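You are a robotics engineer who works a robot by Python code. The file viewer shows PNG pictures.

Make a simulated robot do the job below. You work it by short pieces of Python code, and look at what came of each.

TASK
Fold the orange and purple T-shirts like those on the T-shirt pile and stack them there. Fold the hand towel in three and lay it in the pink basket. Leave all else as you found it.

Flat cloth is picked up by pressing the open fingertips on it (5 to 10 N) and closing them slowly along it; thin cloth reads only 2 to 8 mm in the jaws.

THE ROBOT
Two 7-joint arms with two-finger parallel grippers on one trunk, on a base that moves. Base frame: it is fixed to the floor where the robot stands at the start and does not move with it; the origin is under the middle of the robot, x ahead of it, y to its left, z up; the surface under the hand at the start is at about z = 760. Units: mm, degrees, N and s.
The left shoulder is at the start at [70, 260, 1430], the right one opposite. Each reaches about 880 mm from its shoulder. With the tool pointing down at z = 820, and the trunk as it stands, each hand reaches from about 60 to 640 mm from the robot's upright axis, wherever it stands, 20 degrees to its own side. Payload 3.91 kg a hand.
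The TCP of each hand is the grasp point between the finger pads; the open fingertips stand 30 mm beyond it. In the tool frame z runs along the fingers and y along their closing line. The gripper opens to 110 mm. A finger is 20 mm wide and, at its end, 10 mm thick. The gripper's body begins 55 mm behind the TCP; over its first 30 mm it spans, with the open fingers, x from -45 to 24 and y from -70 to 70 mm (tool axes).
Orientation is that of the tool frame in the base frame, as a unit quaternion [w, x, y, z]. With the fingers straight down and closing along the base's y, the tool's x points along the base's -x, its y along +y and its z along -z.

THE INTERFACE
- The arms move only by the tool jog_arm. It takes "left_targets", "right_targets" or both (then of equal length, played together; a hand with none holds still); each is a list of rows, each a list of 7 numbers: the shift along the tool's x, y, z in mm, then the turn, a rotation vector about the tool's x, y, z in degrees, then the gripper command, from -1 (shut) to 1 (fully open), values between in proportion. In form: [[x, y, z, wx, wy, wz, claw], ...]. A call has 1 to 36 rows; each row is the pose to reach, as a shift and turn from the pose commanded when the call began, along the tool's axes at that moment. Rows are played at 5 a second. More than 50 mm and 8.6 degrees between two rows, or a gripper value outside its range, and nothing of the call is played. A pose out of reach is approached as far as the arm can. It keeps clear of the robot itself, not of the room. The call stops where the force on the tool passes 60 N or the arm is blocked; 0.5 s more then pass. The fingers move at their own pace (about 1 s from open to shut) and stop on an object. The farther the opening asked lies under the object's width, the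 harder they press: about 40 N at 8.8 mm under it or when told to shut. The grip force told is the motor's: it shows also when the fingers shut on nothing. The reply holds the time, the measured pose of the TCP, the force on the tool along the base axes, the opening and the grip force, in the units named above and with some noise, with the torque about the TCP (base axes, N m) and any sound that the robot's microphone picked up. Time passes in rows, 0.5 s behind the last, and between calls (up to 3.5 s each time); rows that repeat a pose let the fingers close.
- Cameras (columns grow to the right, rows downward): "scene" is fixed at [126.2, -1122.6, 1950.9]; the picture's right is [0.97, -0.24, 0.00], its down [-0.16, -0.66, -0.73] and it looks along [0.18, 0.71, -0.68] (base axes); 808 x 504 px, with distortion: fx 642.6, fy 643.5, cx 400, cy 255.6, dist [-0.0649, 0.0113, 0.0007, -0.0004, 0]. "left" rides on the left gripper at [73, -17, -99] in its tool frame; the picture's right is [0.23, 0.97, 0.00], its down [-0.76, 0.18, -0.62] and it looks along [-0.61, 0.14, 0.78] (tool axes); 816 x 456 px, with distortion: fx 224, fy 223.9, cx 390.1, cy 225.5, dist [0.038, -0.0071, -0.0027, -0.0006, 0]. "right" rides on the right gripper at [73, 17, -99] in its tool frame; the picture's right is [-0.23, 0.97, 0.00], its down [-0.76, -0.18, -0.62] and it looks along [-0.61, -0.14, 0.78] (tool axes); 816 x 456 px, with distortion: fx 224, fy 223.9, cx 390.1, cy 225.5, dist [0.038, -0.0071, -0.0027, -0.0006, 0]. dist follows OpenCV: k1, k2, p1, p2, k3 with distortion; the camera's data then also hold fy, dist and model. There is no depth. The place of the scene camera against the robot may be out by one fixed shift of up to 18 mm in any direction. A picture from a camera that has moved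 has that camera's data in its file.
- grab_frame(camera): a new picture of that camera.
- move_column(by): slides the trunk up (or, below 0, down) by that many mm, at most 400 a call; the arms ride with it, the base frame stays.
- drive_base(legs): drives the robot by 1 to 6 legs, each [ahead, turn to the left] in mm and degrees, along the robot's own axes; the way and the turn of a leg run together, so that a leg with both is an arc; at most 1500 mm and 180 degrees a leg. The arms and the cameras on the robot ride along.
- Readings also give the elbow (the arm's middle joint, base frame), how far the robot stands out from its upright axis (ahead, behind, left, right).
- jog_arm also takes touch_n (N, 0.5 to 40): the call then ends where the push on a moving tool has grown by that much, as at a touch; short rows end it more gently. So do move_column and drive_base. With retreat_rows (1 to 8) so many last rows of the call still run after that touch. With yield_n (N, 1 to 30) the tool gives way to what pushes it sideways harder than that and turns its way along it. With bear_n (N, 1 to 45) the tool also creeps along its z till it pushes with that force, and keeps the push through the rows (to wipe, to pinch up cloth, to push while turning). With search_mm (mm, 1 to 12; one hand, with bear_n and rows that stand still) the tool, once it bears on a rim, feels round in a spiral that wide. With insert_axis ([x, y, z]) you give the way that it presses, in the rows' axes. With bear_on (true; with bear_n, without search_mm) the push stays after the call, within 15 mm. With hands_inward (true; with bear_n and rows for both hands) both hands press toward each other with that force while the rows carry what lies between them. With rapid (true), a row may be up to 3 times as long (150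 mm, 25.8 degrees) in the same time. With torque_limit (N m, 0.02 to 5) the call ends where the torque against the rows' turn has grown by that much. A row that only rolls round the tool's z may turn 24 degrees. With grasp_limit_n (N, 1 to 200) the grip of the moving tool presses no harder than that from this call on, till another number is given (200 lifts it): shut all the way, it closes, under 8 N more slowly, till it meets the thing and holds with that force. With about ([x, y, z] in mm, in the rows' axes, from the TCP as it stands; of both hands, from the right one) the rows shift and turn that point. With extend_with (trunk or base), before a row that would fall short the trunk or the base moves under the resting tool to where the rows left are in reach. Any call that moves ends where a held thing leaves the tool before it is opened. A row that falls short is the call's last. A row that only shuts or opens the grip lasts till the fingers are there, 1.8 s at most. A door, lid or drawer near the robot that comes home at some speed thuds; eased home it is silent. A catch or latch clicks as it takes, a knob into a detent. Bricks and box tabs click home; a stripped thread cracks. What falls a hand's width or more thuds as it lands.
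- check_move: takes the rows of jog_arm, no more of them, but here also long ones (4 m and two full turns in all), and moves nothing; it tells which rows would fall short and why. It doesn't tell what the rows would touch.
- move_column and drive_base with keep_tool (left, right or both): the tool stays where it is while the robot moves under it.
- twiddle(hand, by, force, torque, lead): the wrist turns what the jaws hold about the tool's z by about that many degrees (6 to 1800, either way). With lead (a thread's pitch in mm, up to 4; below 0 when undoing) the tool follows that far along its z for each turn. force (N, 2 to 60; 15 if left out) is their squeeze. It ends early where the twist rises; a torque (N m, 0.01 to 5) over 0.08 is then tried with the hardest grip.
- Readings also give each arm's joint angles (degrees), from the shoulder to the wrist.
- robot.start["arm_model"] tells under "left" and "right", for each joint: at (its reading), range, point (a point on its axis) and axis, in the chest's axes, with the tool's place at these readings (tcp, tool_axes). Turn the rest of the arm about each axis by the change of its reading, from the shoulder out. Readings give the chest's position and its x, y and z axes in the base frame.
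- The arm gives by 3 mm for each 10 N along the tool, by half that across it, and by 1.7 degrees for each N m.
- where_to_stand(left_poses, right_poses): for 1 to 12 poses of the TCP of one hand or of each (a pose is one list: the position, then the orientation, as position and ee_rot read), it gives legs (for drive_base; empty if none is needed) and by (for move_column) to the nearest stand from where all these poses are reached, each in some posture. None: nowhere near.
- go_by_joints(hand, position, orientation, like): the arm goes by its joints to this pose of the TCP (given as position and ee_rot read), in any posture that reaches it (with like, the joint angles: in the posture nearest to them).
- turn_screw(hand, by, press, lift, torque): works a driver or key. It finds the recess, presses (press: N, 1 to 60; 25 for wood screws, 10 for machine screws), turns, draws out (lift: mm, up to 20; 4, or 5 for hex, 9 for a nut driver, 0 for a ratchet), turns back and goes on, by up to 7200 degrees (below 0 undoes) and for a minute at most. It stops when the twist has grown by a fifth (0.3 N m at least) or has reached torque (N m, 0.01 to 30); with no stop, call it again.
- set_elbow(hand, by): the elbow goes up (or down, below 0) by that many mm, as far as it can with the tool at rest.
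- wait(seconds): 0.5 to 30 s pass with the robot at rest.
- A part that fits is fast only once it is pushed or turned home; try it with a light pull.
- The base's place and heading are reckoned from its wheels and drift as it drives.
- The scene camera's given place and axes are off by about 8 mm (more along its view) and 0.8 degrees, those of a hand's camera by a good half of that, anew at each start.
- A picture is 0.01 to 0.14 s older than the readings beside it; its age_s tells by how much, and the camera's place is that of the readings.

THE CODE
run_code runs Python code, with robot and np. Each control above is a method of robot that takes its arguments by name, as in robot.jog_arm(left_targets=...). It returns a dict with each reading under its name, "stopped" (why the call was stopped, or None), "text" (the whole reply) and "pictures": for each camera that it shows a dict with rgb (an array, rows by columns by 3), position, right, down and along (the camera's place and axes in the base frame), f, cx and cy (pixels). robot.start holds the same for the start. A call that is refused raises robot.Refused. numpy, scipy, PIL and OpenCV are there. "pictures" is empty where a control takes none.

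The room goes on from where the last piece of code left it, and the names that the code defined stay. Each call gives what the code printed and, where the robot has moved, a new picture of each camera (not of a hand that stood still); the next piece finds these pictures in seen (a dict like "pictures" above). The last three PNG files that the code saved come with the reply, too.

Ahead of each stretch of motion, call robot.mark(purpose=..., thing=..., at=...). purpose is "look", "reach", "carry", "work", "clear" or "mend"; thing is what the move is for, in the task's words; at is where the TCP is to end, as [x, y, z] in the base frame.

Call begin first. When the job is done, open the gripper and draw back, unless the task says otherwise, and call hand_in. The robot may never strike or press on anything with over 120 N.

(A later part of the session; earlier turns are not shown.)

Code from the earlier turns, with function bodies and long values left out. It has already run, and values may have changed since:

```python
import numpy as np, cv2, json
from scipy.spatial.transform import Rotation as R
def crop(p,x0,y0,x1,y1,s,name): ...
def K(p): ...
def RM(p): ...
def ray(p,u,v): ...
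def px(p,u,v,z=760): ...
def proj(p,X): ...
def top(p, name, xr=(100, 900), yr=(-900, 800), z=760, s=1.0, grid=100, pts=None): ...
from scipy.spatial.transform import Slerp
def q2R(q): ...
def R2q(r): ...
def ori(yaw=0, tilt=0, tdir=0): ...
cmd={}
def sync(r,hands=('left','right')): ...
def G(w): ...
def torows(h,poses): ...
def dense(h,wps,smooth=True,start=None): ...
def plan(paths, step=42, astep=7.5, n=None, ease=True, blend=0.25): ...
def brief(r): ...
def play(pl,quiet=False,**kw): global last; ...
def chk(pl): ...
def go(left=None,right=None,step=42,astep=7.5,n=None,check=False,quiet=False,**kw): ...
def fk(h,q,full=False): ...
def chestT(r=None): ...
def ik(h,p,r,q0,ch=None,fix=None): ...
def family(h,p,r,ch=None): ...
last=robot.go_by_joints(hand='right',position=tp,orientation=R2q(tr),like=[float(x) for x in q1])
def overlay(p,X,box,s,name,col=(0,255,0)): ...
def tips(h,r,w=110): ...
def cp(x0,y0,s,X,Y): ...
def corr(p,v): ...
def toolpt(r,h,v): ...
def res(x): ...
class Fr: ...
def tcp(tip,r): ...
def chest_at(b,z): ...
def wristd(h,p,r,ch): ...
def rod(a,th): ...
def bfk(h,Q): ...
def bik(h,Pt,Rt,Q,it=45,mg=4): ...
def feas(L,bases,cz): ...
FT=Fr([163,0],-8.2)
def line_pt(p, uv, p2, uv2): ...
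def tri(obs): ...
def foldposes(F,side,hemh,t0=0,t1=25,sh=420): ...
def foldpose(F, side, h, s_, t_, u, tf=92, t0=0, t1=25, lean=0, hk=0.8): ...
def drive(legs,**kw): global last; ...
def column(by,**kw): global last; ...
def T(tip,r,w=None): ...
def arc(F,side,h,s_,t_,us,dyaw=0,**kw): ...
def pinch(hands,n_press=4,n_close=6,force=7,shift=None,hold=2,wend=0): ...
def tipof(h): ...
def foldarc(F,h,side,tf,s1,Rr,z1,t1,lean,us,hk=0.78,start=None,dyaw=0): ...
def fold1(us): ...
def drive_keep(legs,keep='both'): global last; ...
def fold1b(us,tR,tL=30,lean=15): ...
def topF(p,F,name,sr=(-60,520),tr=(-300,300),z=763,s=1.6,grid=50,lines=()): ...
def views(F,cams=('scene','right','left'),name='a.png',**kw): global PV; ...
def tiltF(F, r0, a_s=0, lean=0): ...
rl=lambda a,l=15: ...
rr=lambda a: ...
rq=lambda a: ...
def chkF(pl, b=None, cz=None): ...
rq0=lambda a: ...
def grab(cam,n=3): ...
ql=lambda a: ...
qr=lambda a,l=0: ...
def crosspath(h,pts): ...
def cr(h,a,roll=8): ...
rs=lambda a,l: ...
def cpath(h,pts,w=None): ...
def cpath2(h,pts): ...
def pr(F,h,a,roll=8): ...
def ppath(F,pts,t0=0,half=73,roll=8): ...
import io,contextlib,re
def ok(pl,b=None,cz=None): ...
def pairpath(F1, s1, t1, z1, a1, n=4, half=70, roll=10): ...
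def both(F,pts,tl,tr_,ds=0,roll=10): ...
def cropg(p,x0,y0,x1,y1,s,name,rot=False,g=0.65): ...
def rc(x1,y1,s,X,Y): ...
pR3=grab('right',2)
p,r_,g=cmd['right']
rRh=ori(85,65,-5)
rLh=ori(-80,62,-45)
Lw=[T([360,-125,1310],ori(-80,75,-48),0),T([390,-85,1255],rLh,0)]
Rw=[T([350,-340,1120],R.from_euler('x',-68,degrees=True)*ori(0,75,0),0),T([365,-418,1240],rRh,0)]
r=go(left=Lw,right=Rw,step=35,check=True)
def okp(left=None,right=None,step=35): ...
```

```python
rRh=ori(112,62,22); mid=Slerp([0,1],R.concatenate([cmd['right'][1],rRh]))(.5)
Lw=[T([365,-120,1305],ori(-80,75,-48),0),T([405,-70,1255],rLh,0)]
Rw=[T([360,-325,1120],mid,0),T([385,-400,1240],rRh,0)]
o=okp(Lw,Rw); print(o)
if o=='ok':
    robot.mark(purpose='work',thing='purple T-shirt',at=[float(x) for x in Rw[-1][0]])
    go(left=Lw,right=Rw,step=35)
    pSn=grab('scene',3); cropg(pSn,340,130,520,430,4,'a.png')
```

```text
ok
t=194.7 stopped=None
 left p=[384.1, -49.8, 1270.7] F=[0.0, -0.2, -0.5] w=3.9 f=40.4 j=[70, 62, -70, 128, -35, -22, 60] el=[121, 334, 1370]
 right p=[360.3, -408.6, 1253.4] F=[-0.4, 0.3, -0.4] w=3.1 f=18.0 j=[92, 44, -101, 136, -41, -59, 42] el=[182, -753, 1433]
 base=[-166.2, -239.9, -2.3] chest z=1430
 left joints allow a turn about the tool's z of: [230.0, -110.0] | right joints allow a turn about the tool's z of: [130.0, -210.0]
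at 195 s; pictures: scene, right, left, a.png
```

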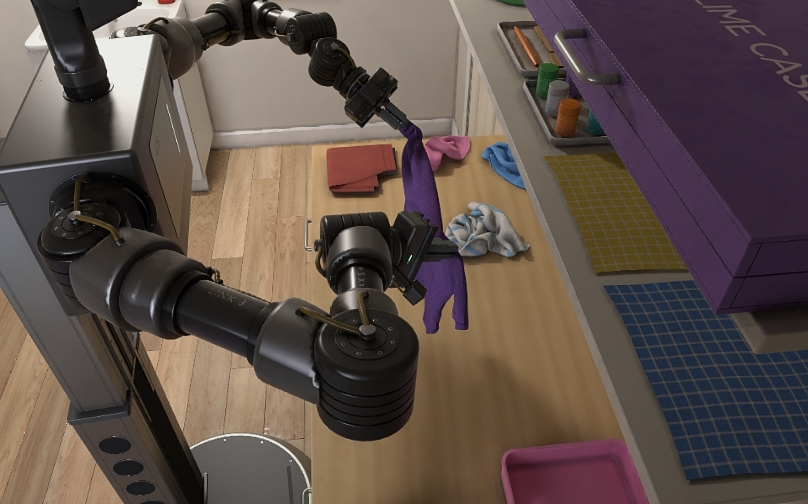

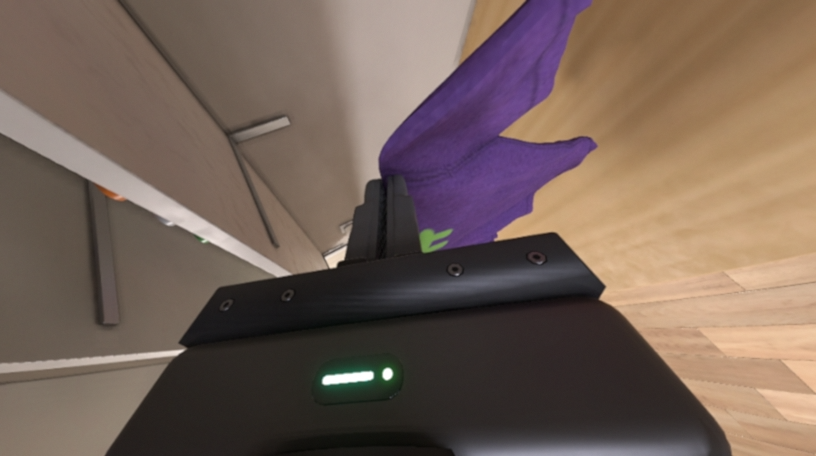

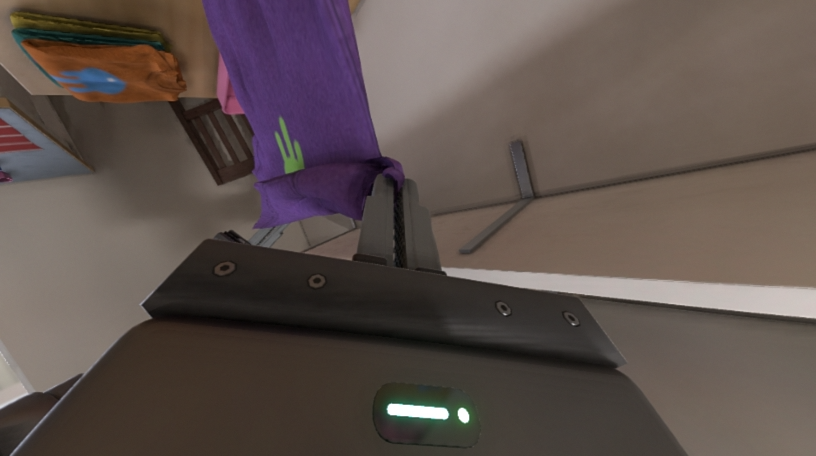

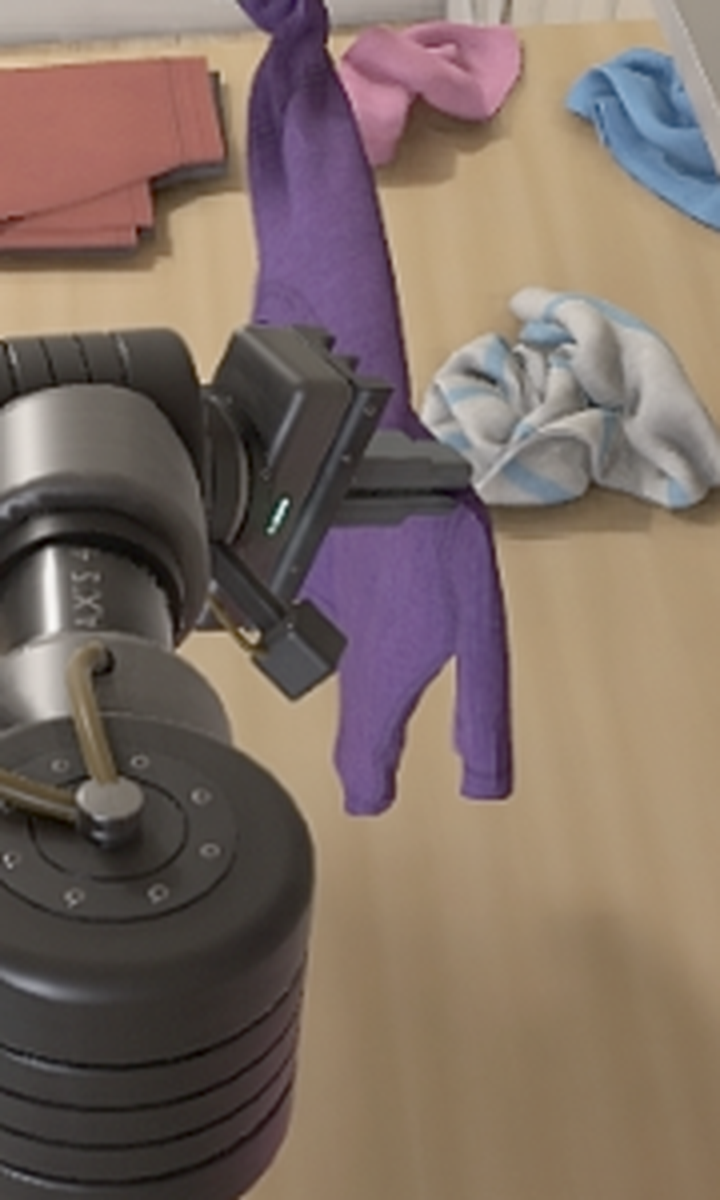

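```python
pR=grab('right'); print(tri([(pSn,(432,333)),(pR,(593,143))]))
FU=Fr([195,-250],-6)
def rR_(l): return ori(FU.a+90+25,l,FU.a+25)
def rL_(l): return ori(-80,l,-45)
Rp=[(330,1205,70),(455,1185,76),(440,1140,74),(340,1040,64),(230,930,52),(140,850,42),(90,810,36)]
Lp=[(330,1160,66),(455,1115,72),(440,1070,70),(340,970,62),(235,865,52),(160,800,45),(135,785,42)]
Rw=[T(FU.w(s_,-118,z),rR_(l),0) for s_,z,l in Rp]; Lw=[T(FU.w(s_,206,z),rL_(l),0) for s_,z,l in Lp]
print([round(np.linalg.norm((a[0]+a[1].apply([0,0,30]))-(b[0]+b[1].apply([0,0,30])))) for a,b in zip(Lw,Rw)])
print(okp(Lw,Rw))
def shelfclear(left=None,right=None):
    pl=plan({h:w for h,w in (('left',left),('right',right)) if w is not None},60,12); c,A=chestT(); out={}
    for h,L in pl.items():
        q=np.array(last[h+'_joint angles']); m=1e9
        for p,r,g in L:
            q,e=ik(h,p,r,q); pts=fk(h,q,True)[2][3:]@A.T+c
            for X in list(pts)+[p]:
                du=377-FT.l(X)[0]; dz=1379-X[2]; m=min(m,np.hypot(max(du,0),max(dz,0))-60)
        out[h]=round(m)
    return out
print(shelfclear(Lw,Rw))
```

```text
(array([ 401.55604916, -254.25603264,  854.55109667]), [2.4018253270200427, 3.6815438821113533])
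[327, 331, 331, 331, 330, 328, 328]
ok
{'left': 117, 'right': 87}
at 197 s; pictures: scene
```

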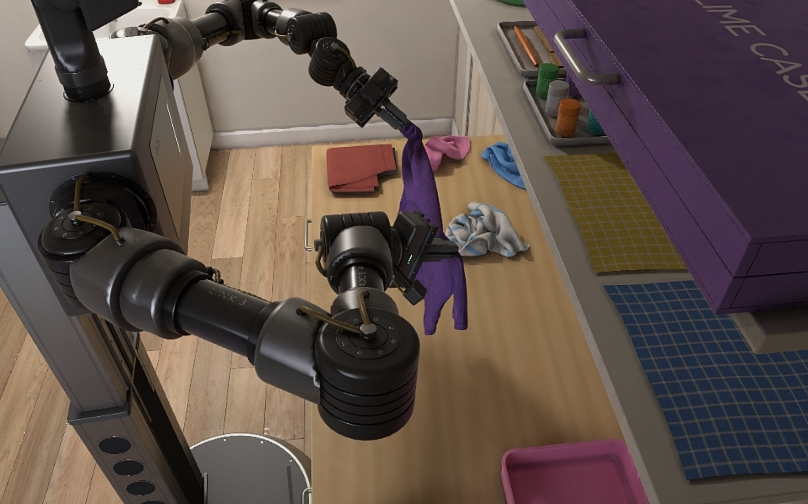

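```python
Lw=[T(FU.w(s_,218,z),rL_(l),0) for s_,z,l in Lp]
robot.mark(purpose='work',thing='purple T-shirt',at=[float(x) for x in Rw[-1][0]])
go(left=Lw[:2],right=Rw[:2],step=35,quiet=True)
go(left=Lw[2:],right=Rw[2:],step=38)
views(FU,sr=(-60,560),tr=(-290,290),s=0.95,lines=(-165,165))
```

```text
t=202.9 stopped=None
 left p=[339.6, -33.5, 807.3] F=[-0.4, -1.7, -0.2] w=3.5 f=39.6 j=[33, 38, -86, 75, -3, -9, 19] el=[99, 222, 1167]
 right p=[255.8, -382.4, 835.1] F=[-0.3, 1.4, 0.0] w=3.1 f=18.2 j=[42, 30, -111, 94, 10, -52, -8] el=[110, -668, 1165]
 base=[-166.2, -239.9, -2.3] chest z=1430
 left joints allow a turn about the tool's z of: [220.0, -240.0] | right joints allow a turn about the tool's z of: [280.0, -200.0]
at 203 s; pictures: scene, right, left, a.png
```

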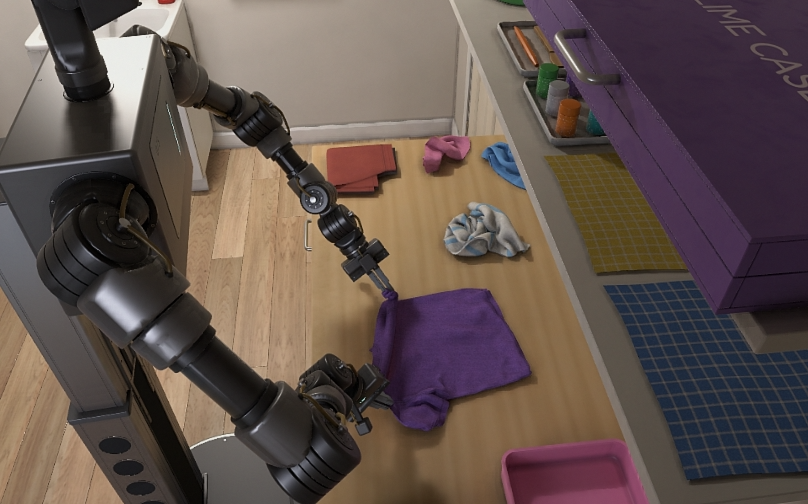

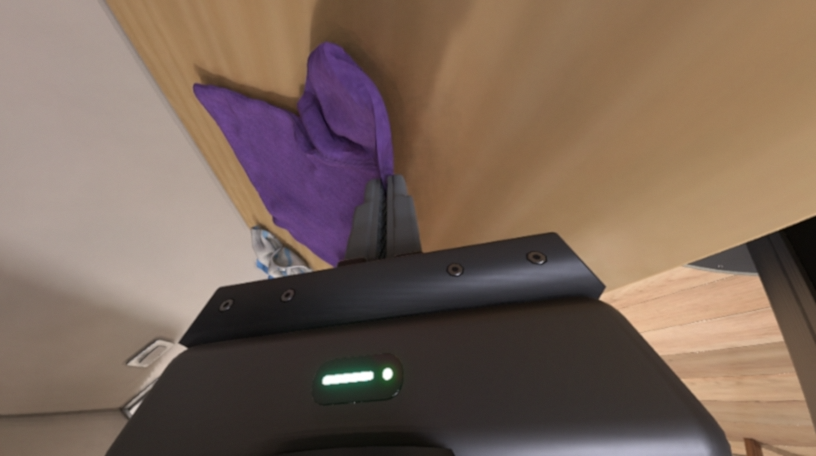

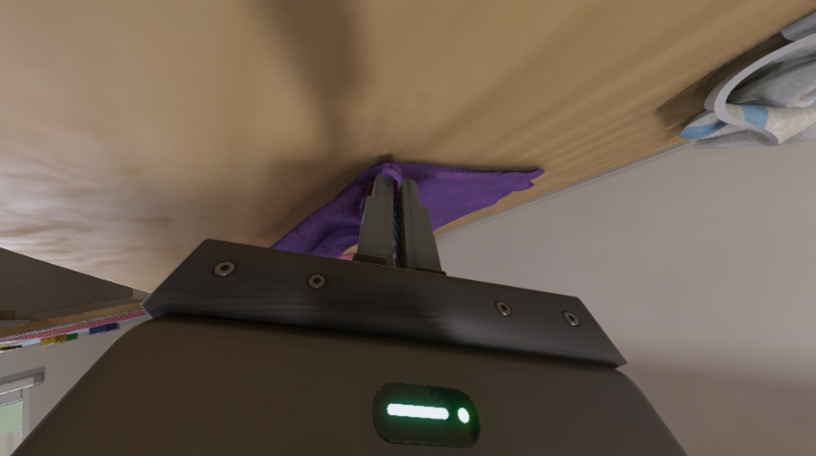

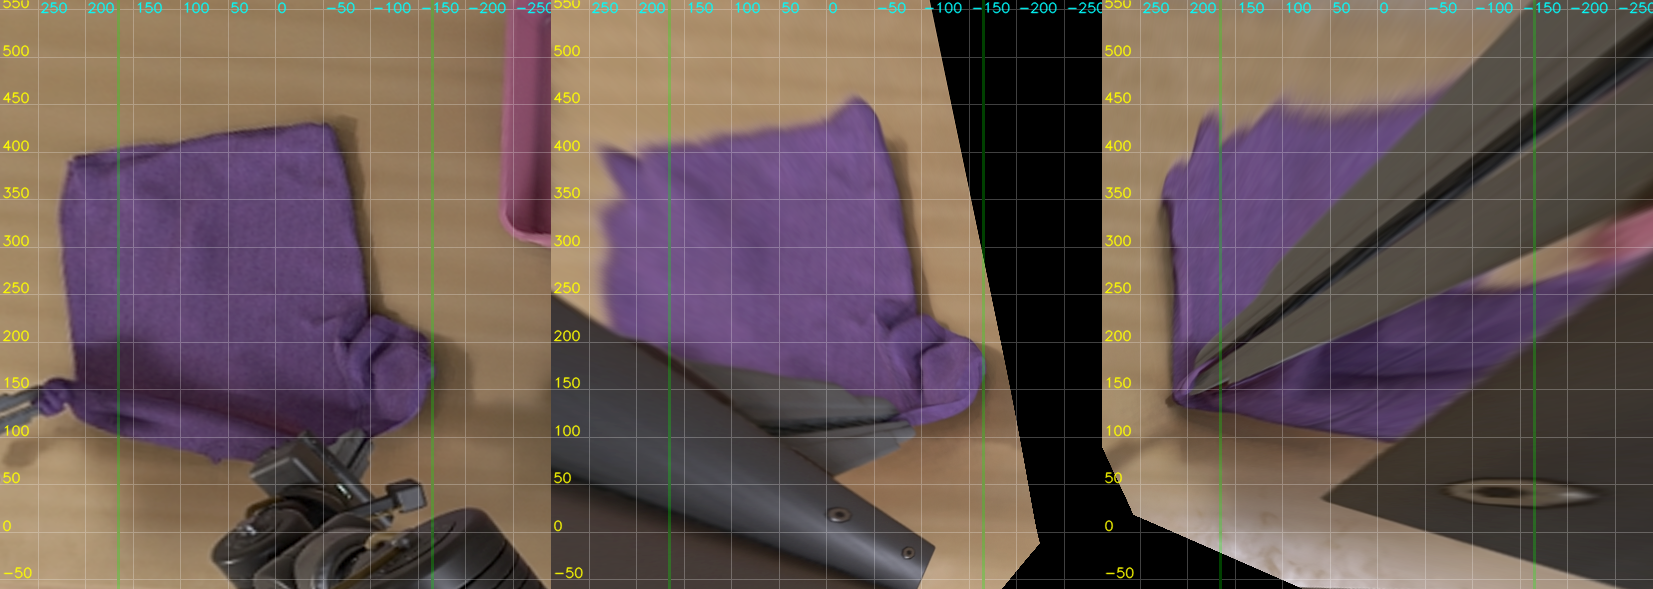

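```python
Rw=[T(FU.w(62,-112,782),rR_(30),0),T(FU.w(58,-110,778),rR_(28),0),T(FU.w(58,-110,778),rR_(28),0),T(FU.w(58,-110,778),rR_(28),0)]
Lw=[T(FU.w(125,228,778),rL_(40),0),T(FU.w(125,230,779),rL_(40),30),T(FU.w(118,240,830),rL_(30),34),T(FU.w(70,170,960),ori(FU.a-90,5,FU.a-90),34)]
o=okp(Lw,Rw); print(o)
if o=='ok':
    go(left=Lw,right=Rw,step=35)
    views(FU,cams=('scene','left'),sr=(-60,500),tr=(-220,320),s=1.45,lines=())
```

```text
ok
t=206.1 stopped=None
 left p=[283.2, -83.9, 991.0] F=[0.1, -0.4, -0.1] w=33.4 f=0.0 j=[68, 29, -94, 104, -76, -20, 68] el=[243, 167, 1298]
 right p=[231.6, -369.9, 804.1] F=[-0.3, 0.7, -0.3] w=3.1 f=17.8 j=[39, 26, -105, 90, -5, -52, -1] el=[103, -649, 1147]
 base=[-166.2, -239.9, -2.3] chest z=1428
 left joints allow a turn about the tool's z of: [250.0, -100.0] | right joints allow a turn about the tool's z of: [240.0, -210.0]
at 206 s; pictures: scene, right, left, a.png
```

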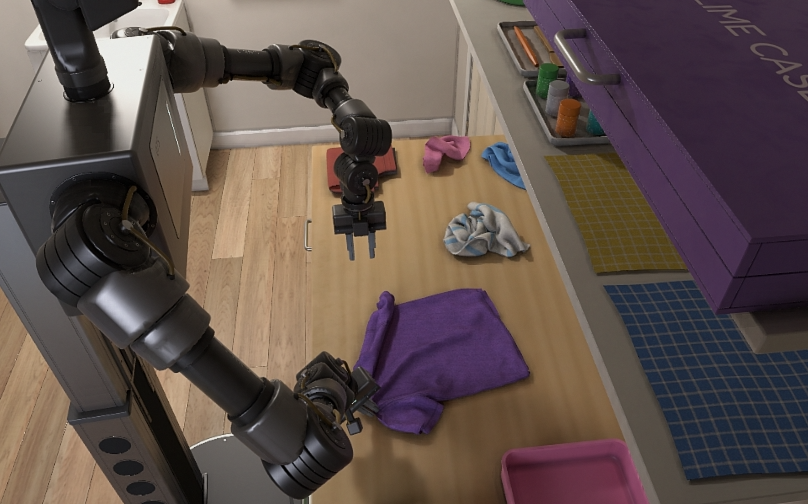

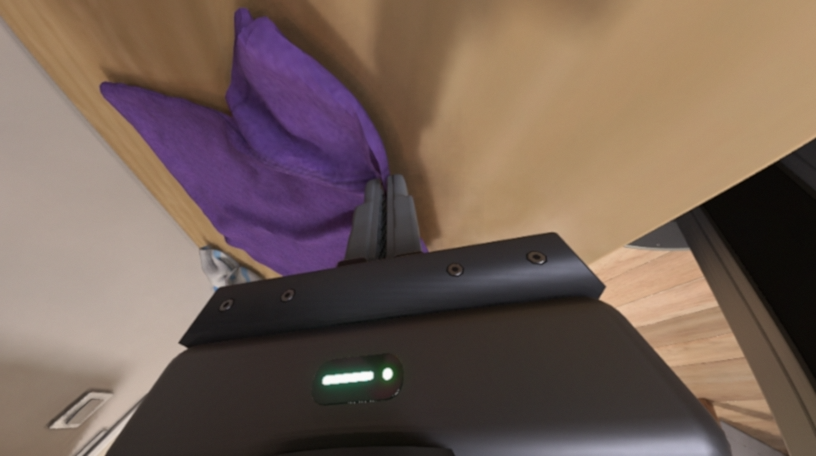

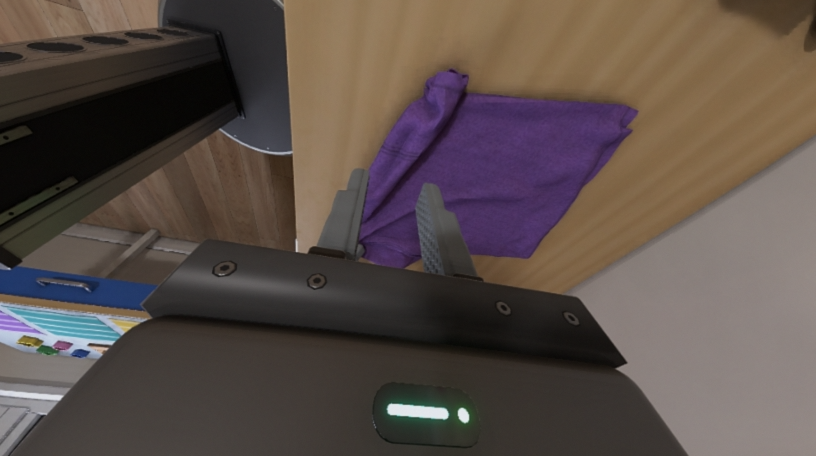

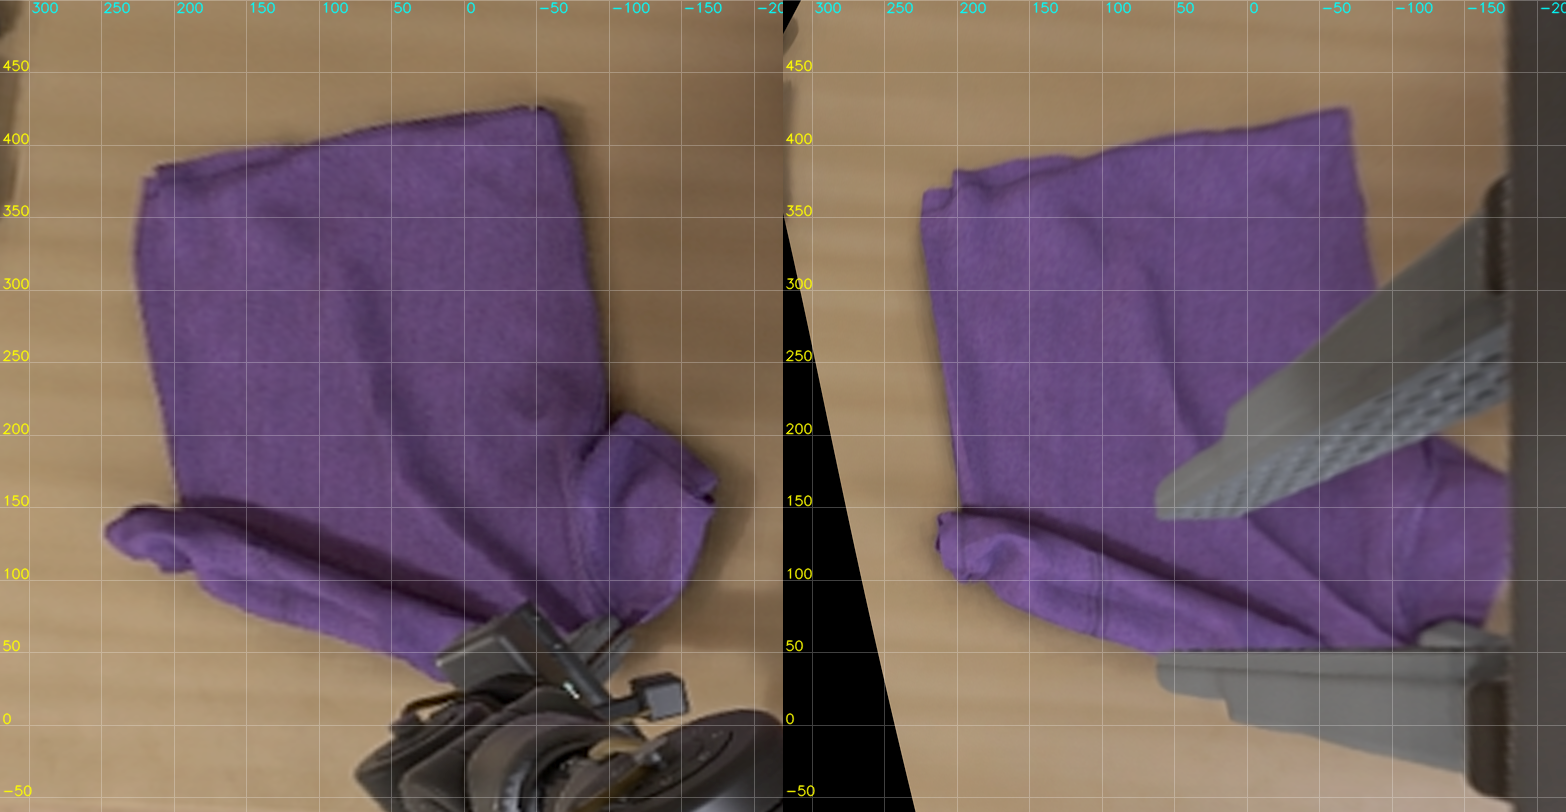

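```python
pL=grab('left',5); pSn=grab('scene',5)
cropg(pL,340,60,500,270,5,'a.png'); cropg(pSn,345,280,415,400,9,'b.png')
```

```text
at 206 s; pictures: a.png, b.png
```

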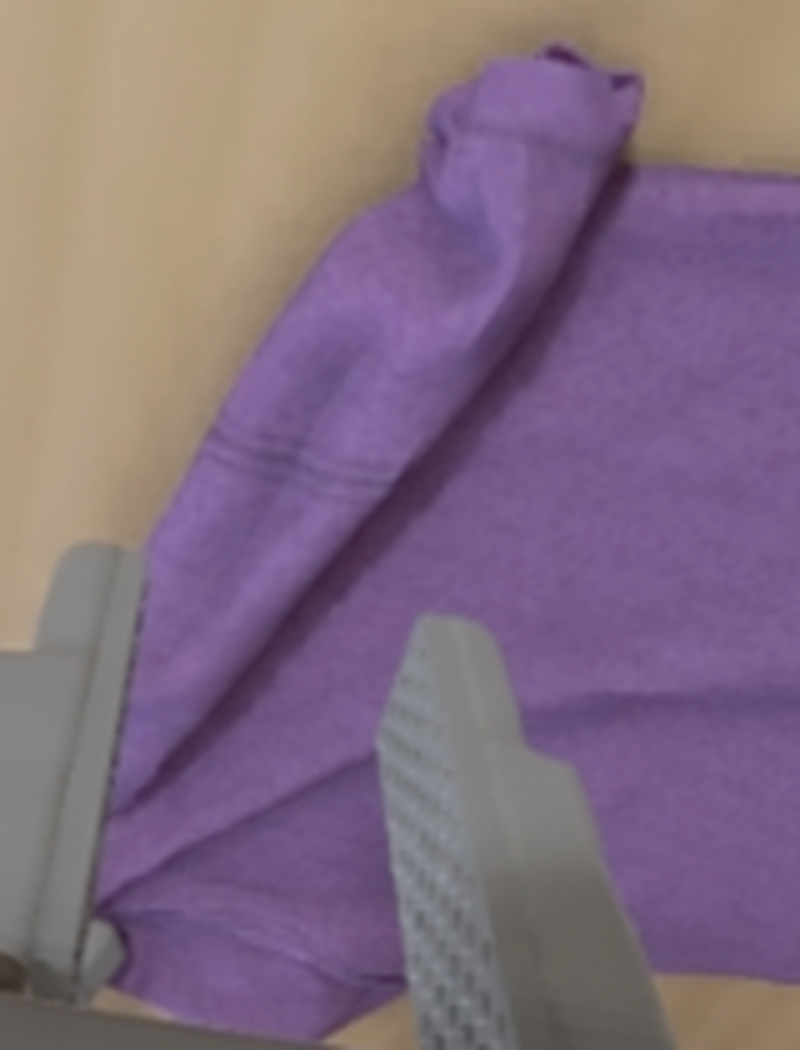

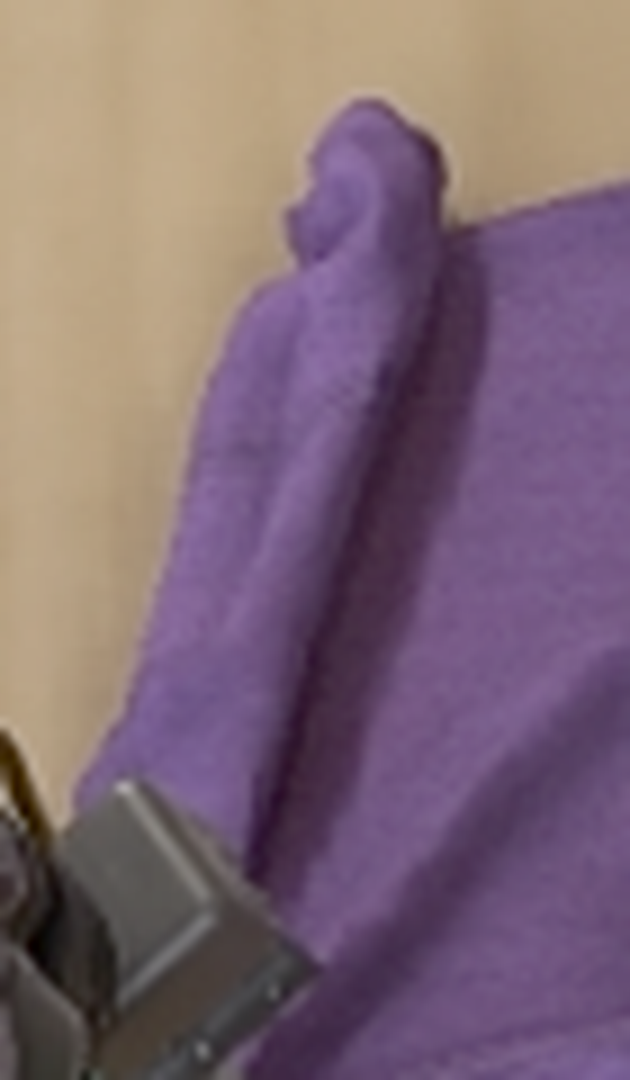

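```python
pS=grab('scene'); pL=grab('left'); pR=grab('right')
crop(pS,250,150,620,420,3,'a.png')
cropg(pL,0,0,816,456,2,'b.png')
cropg(pR,0,0,816,456,2,'c.png')
print(FU.l(tipof('left')),FU.l(tipof('right')))
```

```text
[ 70. 170.] [  58. -110.]
at 206 s; pictures: a.png, b.png, c.png
```

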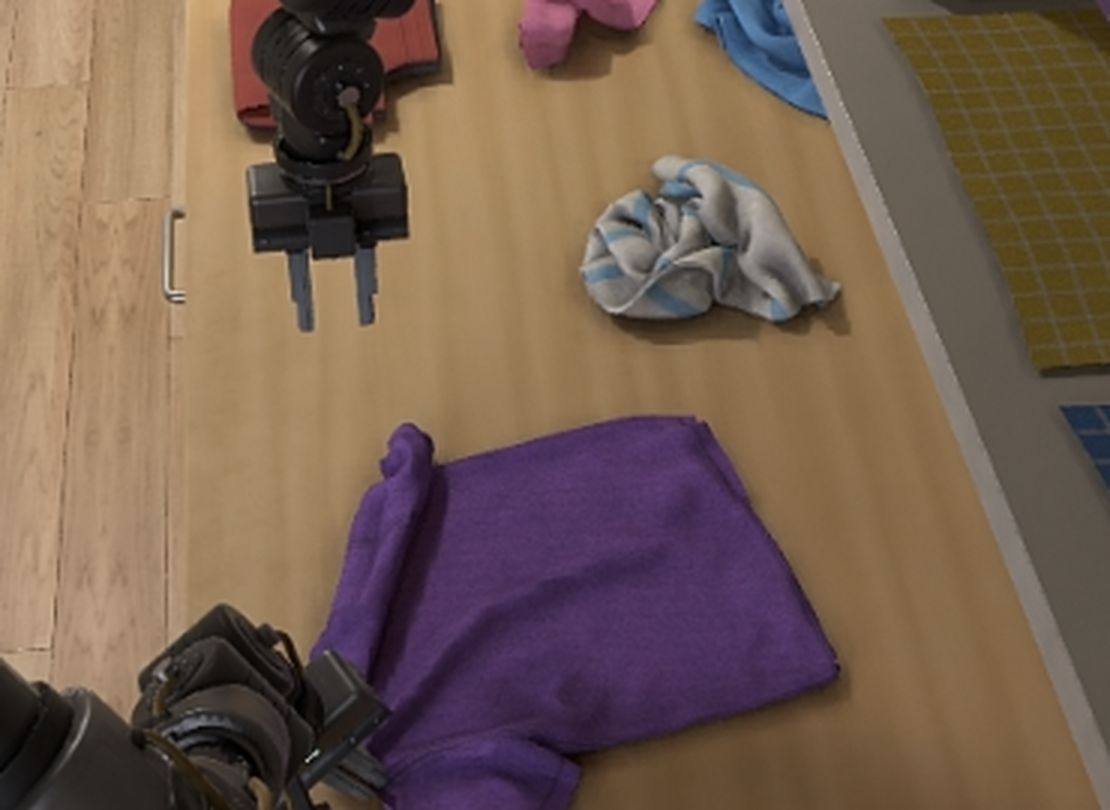

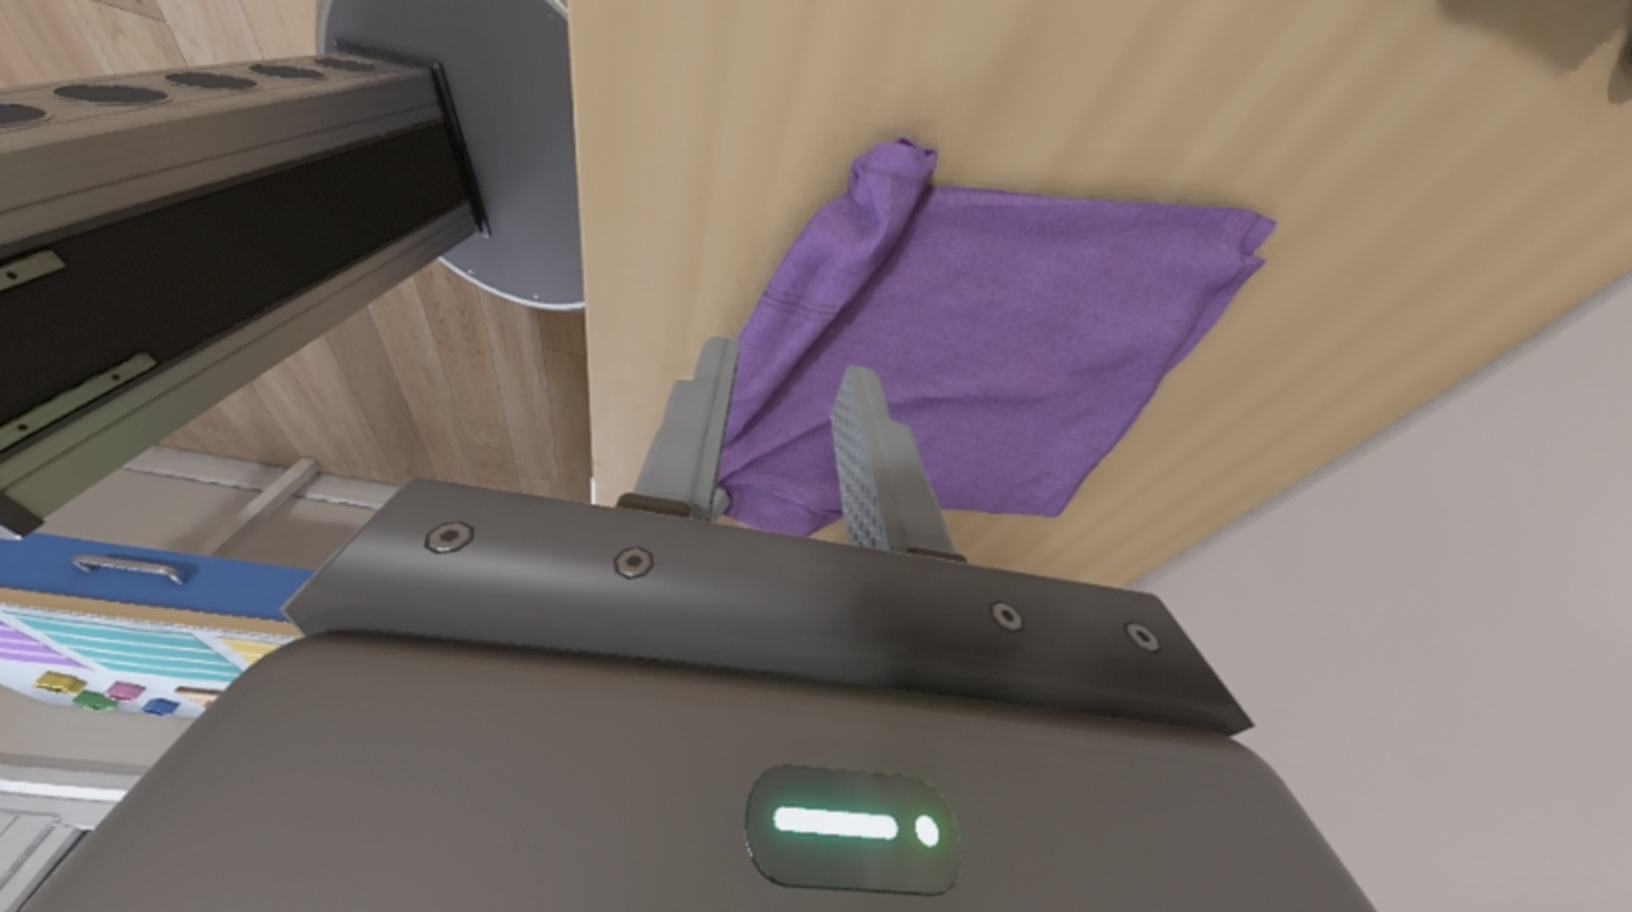

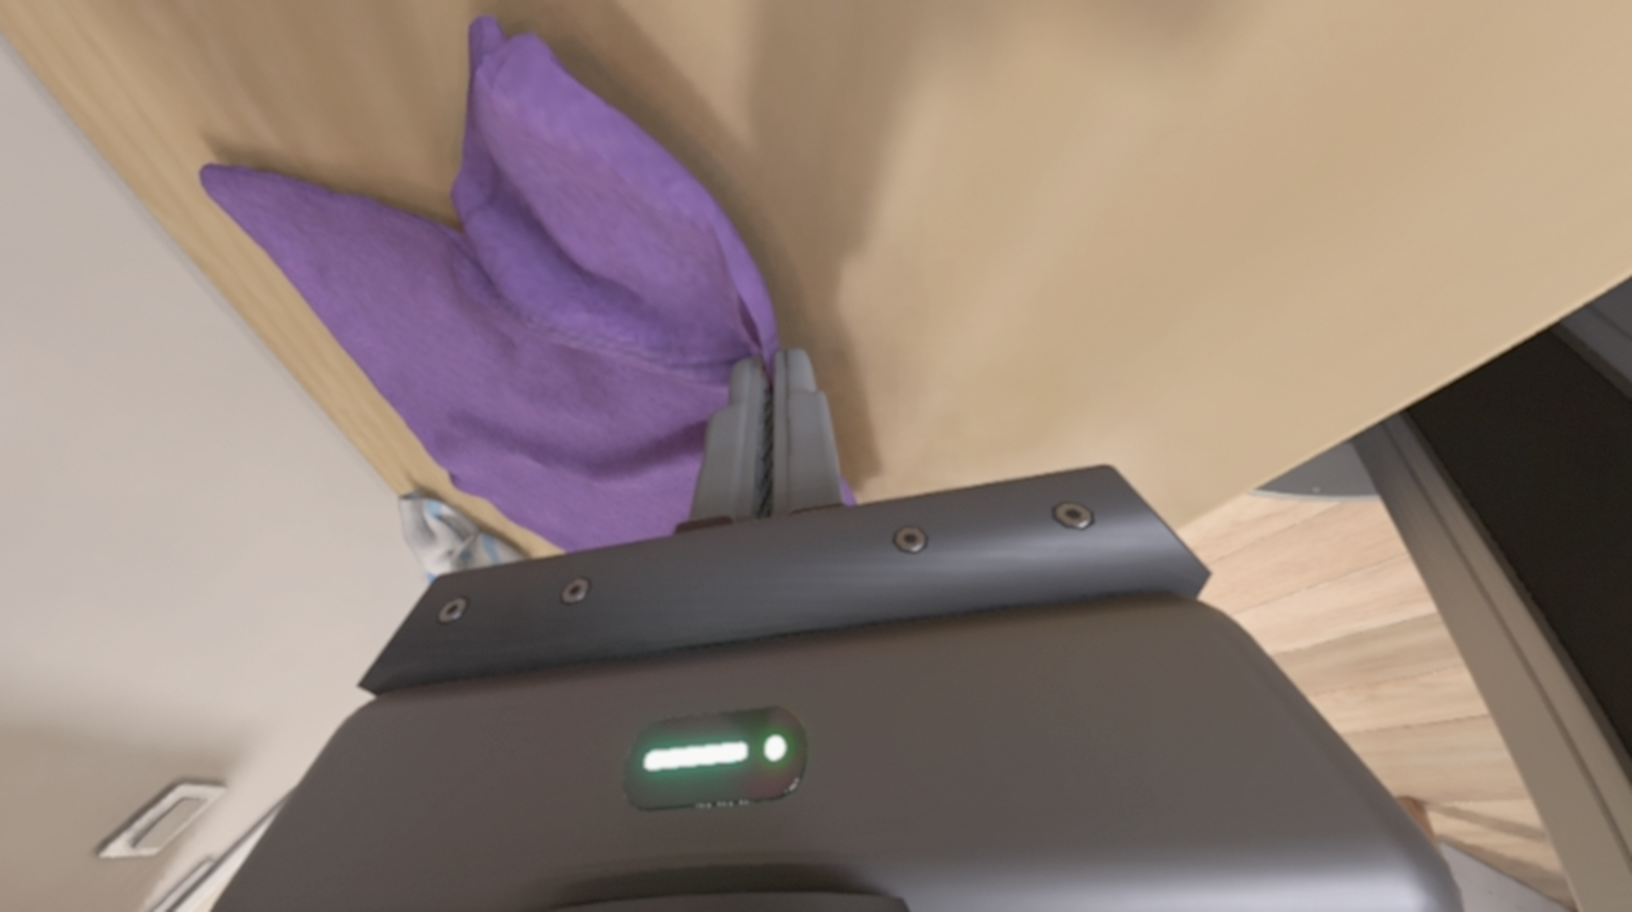

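```python
cropg(pL,340,60,500,260,6,'a.png')
cropg(pS,345,280,425,400,10,'b.png')
print(pL['position'],pS['position'])
```

```text
[ 273.79331536   -4.24010586 1083.21324183] [  121.85942093 -1127.62851176  1955.51218961]
at 206 s; pictures: a.png, b.png
```

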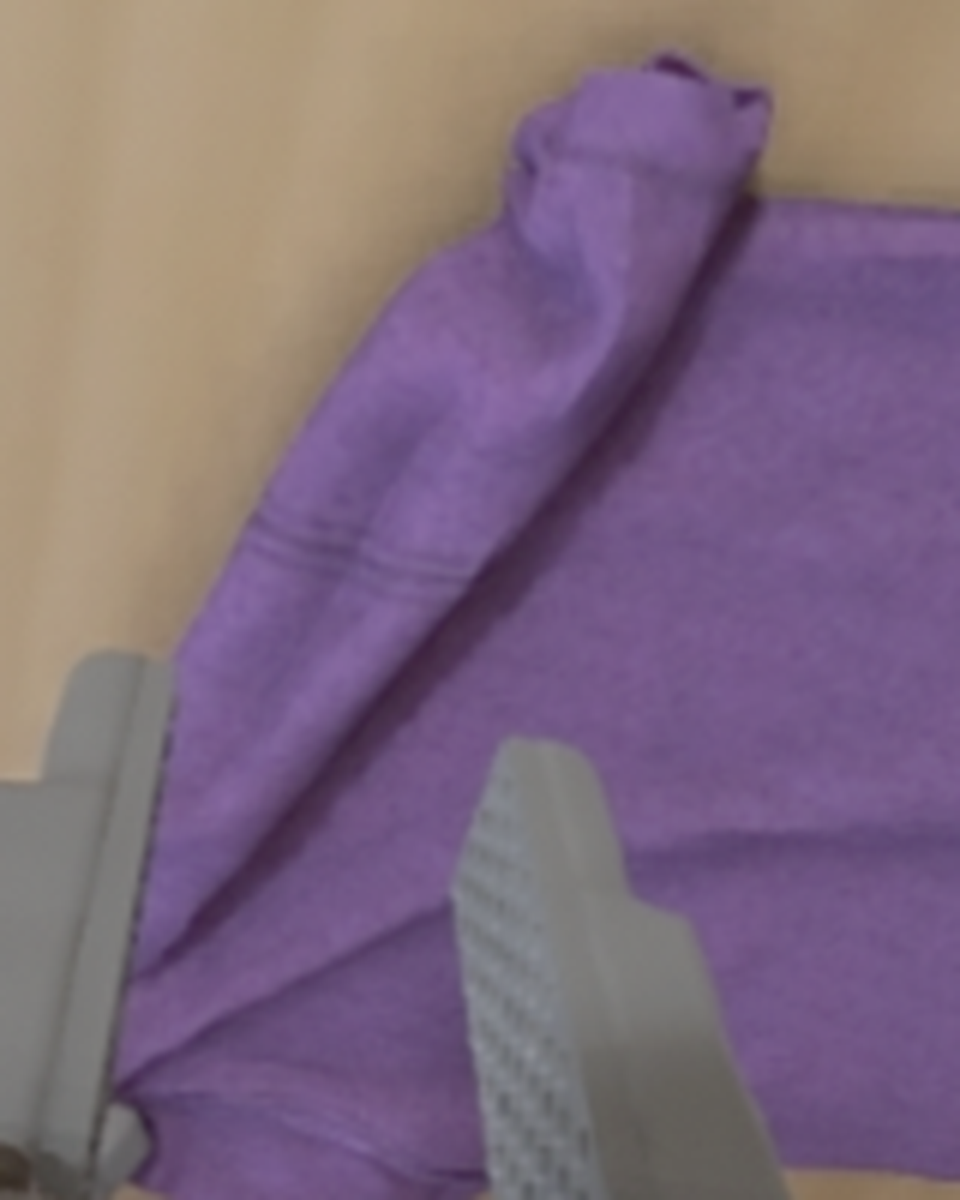

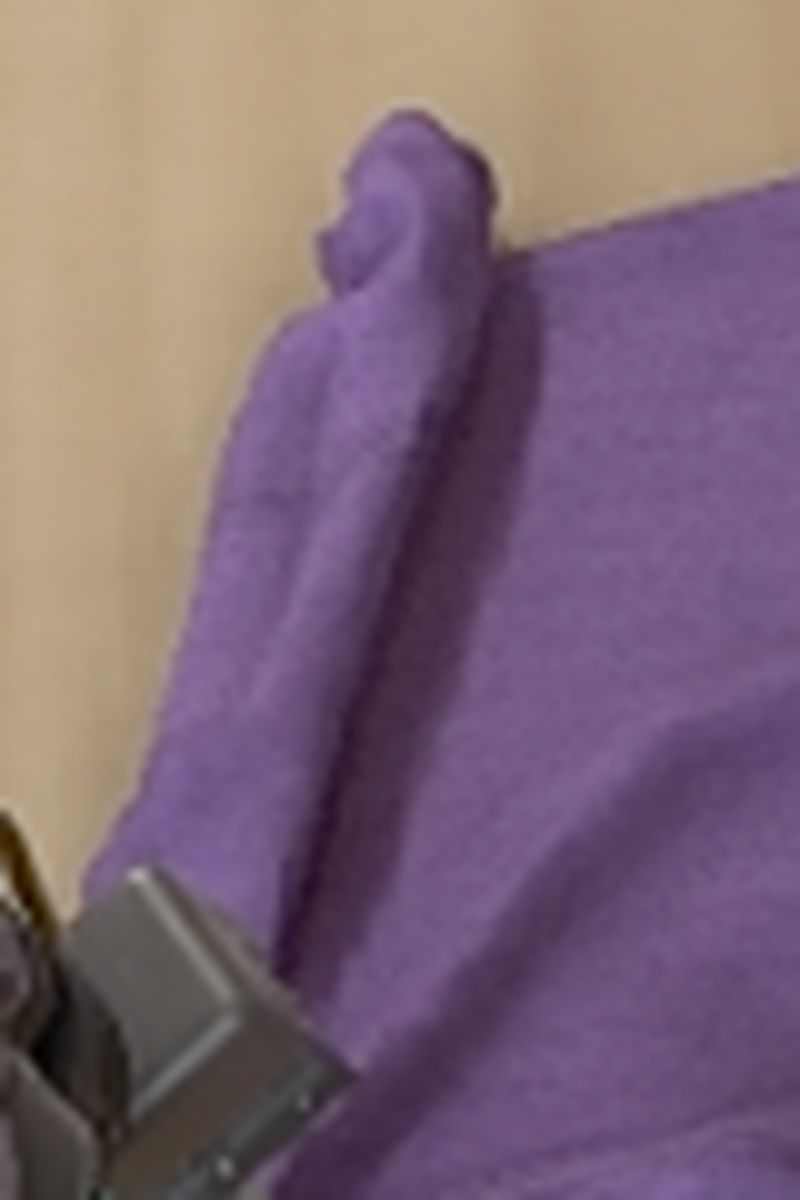

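```python
for a,b in [((250,530),(213,503)),((350,560),(300,520)),((465,585),(385,530)),((660,60),(420,125))]:
    X,e=tri([(pL,cp(340,60,6,*a)),(pS,cp(345,280,10,*b))]); print(FU.l(X),X[2],e)
for z in (762,775,790):
    print(z,[np.round(FU.l(px(pL,*cp(340,60,6,*a),z))).tolist() for a in [(250,530),(180,650),(330,390),(430,265)]],[np.round(FU.l(px(pS,*cp(345,280,10,*b),z))).tolist() for b in [(213,503),(150,760),(90,880),(260,350)]])
```

```text
[ 66.06893866 110.87772095] 779.766040336473 [3.130227055432445, 1.8157165903086183]
[ 88.7386774  106.98429346] 774.528056105382 [1.3280742223230375, 0.7831419540312422]
[113.54426901 105.40858557] 770.3403243547195 [1.9562753679215914, 1.2412272484727822]
[125.21540323 217.38889362] 786.6664477567933 [7.977471390294305, 3.4157171659130157]
762 [[62.0, 103.0], [51.0, 66.0], [74.0, 140.0], [89.0, 169.0]] [[71.0, 126.0], [49.0, 51.0], [32.0, 18.0], [88.0, 173.0]]
775 [[62.0, 109.0], [51.0, 74.0], [73.0, 144.0], [87.0, 173.0]] [[71.0, 115.0], [48.0, 41.0], [32.0, 9.0], [87.0, 162.0]]
790 [[61.0, 116.0], [51.0, 82.0], [72.0, 149.0], [85.0, 177.0]] [[70.0, 102.0], [48.0, 29.0], [32.0, -3.0], [86.0, 148.0]]
at 206 s; pictures: none, as the robot has not moved
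```

```python
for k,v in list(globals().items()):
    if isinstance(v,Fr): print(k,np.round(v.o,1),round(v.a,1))
rLm=lambda l: ori(FU.a-115,l,FU.a-25)
print(okp(left=[T(FU.w(68,110,830),ori(FU.a-108,5,FU.a-90),34),T(FU.w(68,110,767),ori(FU.a-108,5,FU.a-90),34)]))
for s,z,l in [(200,1000,35),(330,1150,45),(400,1190,50),(440,1190,55),(455,1160,55),(455,1140,50),(350,1040,45),(200,890,35),(60,778,25)]:
    L=[T(FU.w(s,120,z),rLm(l))]; Rr=[T(FU.w(s,-120,z),rR_(l))]
    print(s,z,l,okp(L,Rr),shelfclear(L,Rr))
```

```text
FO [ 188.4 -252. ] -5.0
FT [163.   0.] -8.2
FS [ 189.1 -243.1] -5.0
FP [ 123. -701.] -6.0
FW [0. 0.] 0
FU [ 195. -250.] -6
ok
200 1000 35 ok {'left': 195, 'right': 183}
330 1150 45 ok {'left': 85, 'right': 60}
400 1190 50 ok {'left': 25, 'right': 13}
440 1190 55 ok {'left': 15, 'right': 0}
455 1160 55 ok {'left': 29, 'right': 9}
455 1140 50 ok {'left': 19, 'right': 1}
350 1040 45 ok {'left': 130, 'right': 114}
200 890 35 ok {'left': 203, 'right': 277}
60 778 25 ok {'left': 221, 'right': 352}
at 206 s; pictures: scene
```

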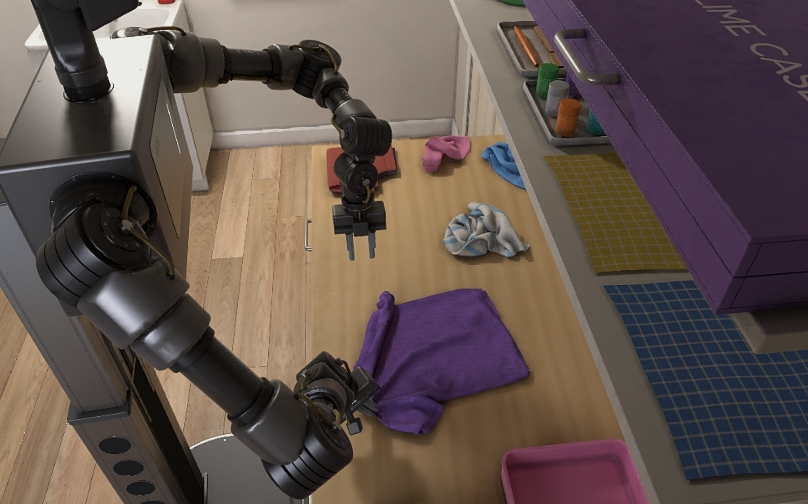

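```python
rA=ori(FU.a-108,4,FU.a-90)
pA=FU.w(71,108,767)
robot.mark(purpose='reach',thing='purple T-shirt left shoulder',at=tcp(pA,rA).round().tolist())
go(left=[T(FU.w(71,112,850),rA,30),T(FU.w(71,109,800),rA,30),T(pA,rA,30)],step=36)
nA=np.r_[np.cos(np.radians(FU.a-18)),np.sin(np.radians(FU.a-18)),0]
pinch(['left'],n_press=3,n_close=5,force=7,shift={'left':nA*10})
pL=grab('left'); cropg(pL,250,60,560,300,4,'a.png')
```

```text
t=208.6 stopped=None
 left p=[274.7, -145.3, 798.8] F=[0.0, 0.0, -0.4] w=30.7 f=0.0 j=[54, 12, -109, 67, -49, -20, 31] el=[218, 50, 1202]
 right p=[231.5, -370.0, 804.1] F=[-0.6, 0.4, -0.6] w=3.1 f=18.1 j=[38, 26, -105, 90, -5, -52, -1] el=[105, -650, 1150]
 base=[-166.2, -239.9, -2.3] chest z=1429
 left joints allow a turn about the tool's z of: [230.0, -280.0]
t=210.8 stopped=None
 left p=[283.4, -150.4, 793.4] F=[-2.3, 0.4, 6.7] w=1.9 f=39.5 j=[54, 10, -109, 63, -48, -18, 29] el=[218, 43, 1201]
 right p=[231.1, -370.0, 804.3] F=[-0.7, 0.7, 0.0] w=3.1 f=17.9 j=[38, 26, -105, 90, -5, -52, -1] el=[105, -650, 1150]
 base=[-166.2, -239.9, -2.3] chest z=1430
 left joints allow a turn about the tool's z of: [220.0, -270.0]
at 211 s; pictures: scene, left, a.png
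```

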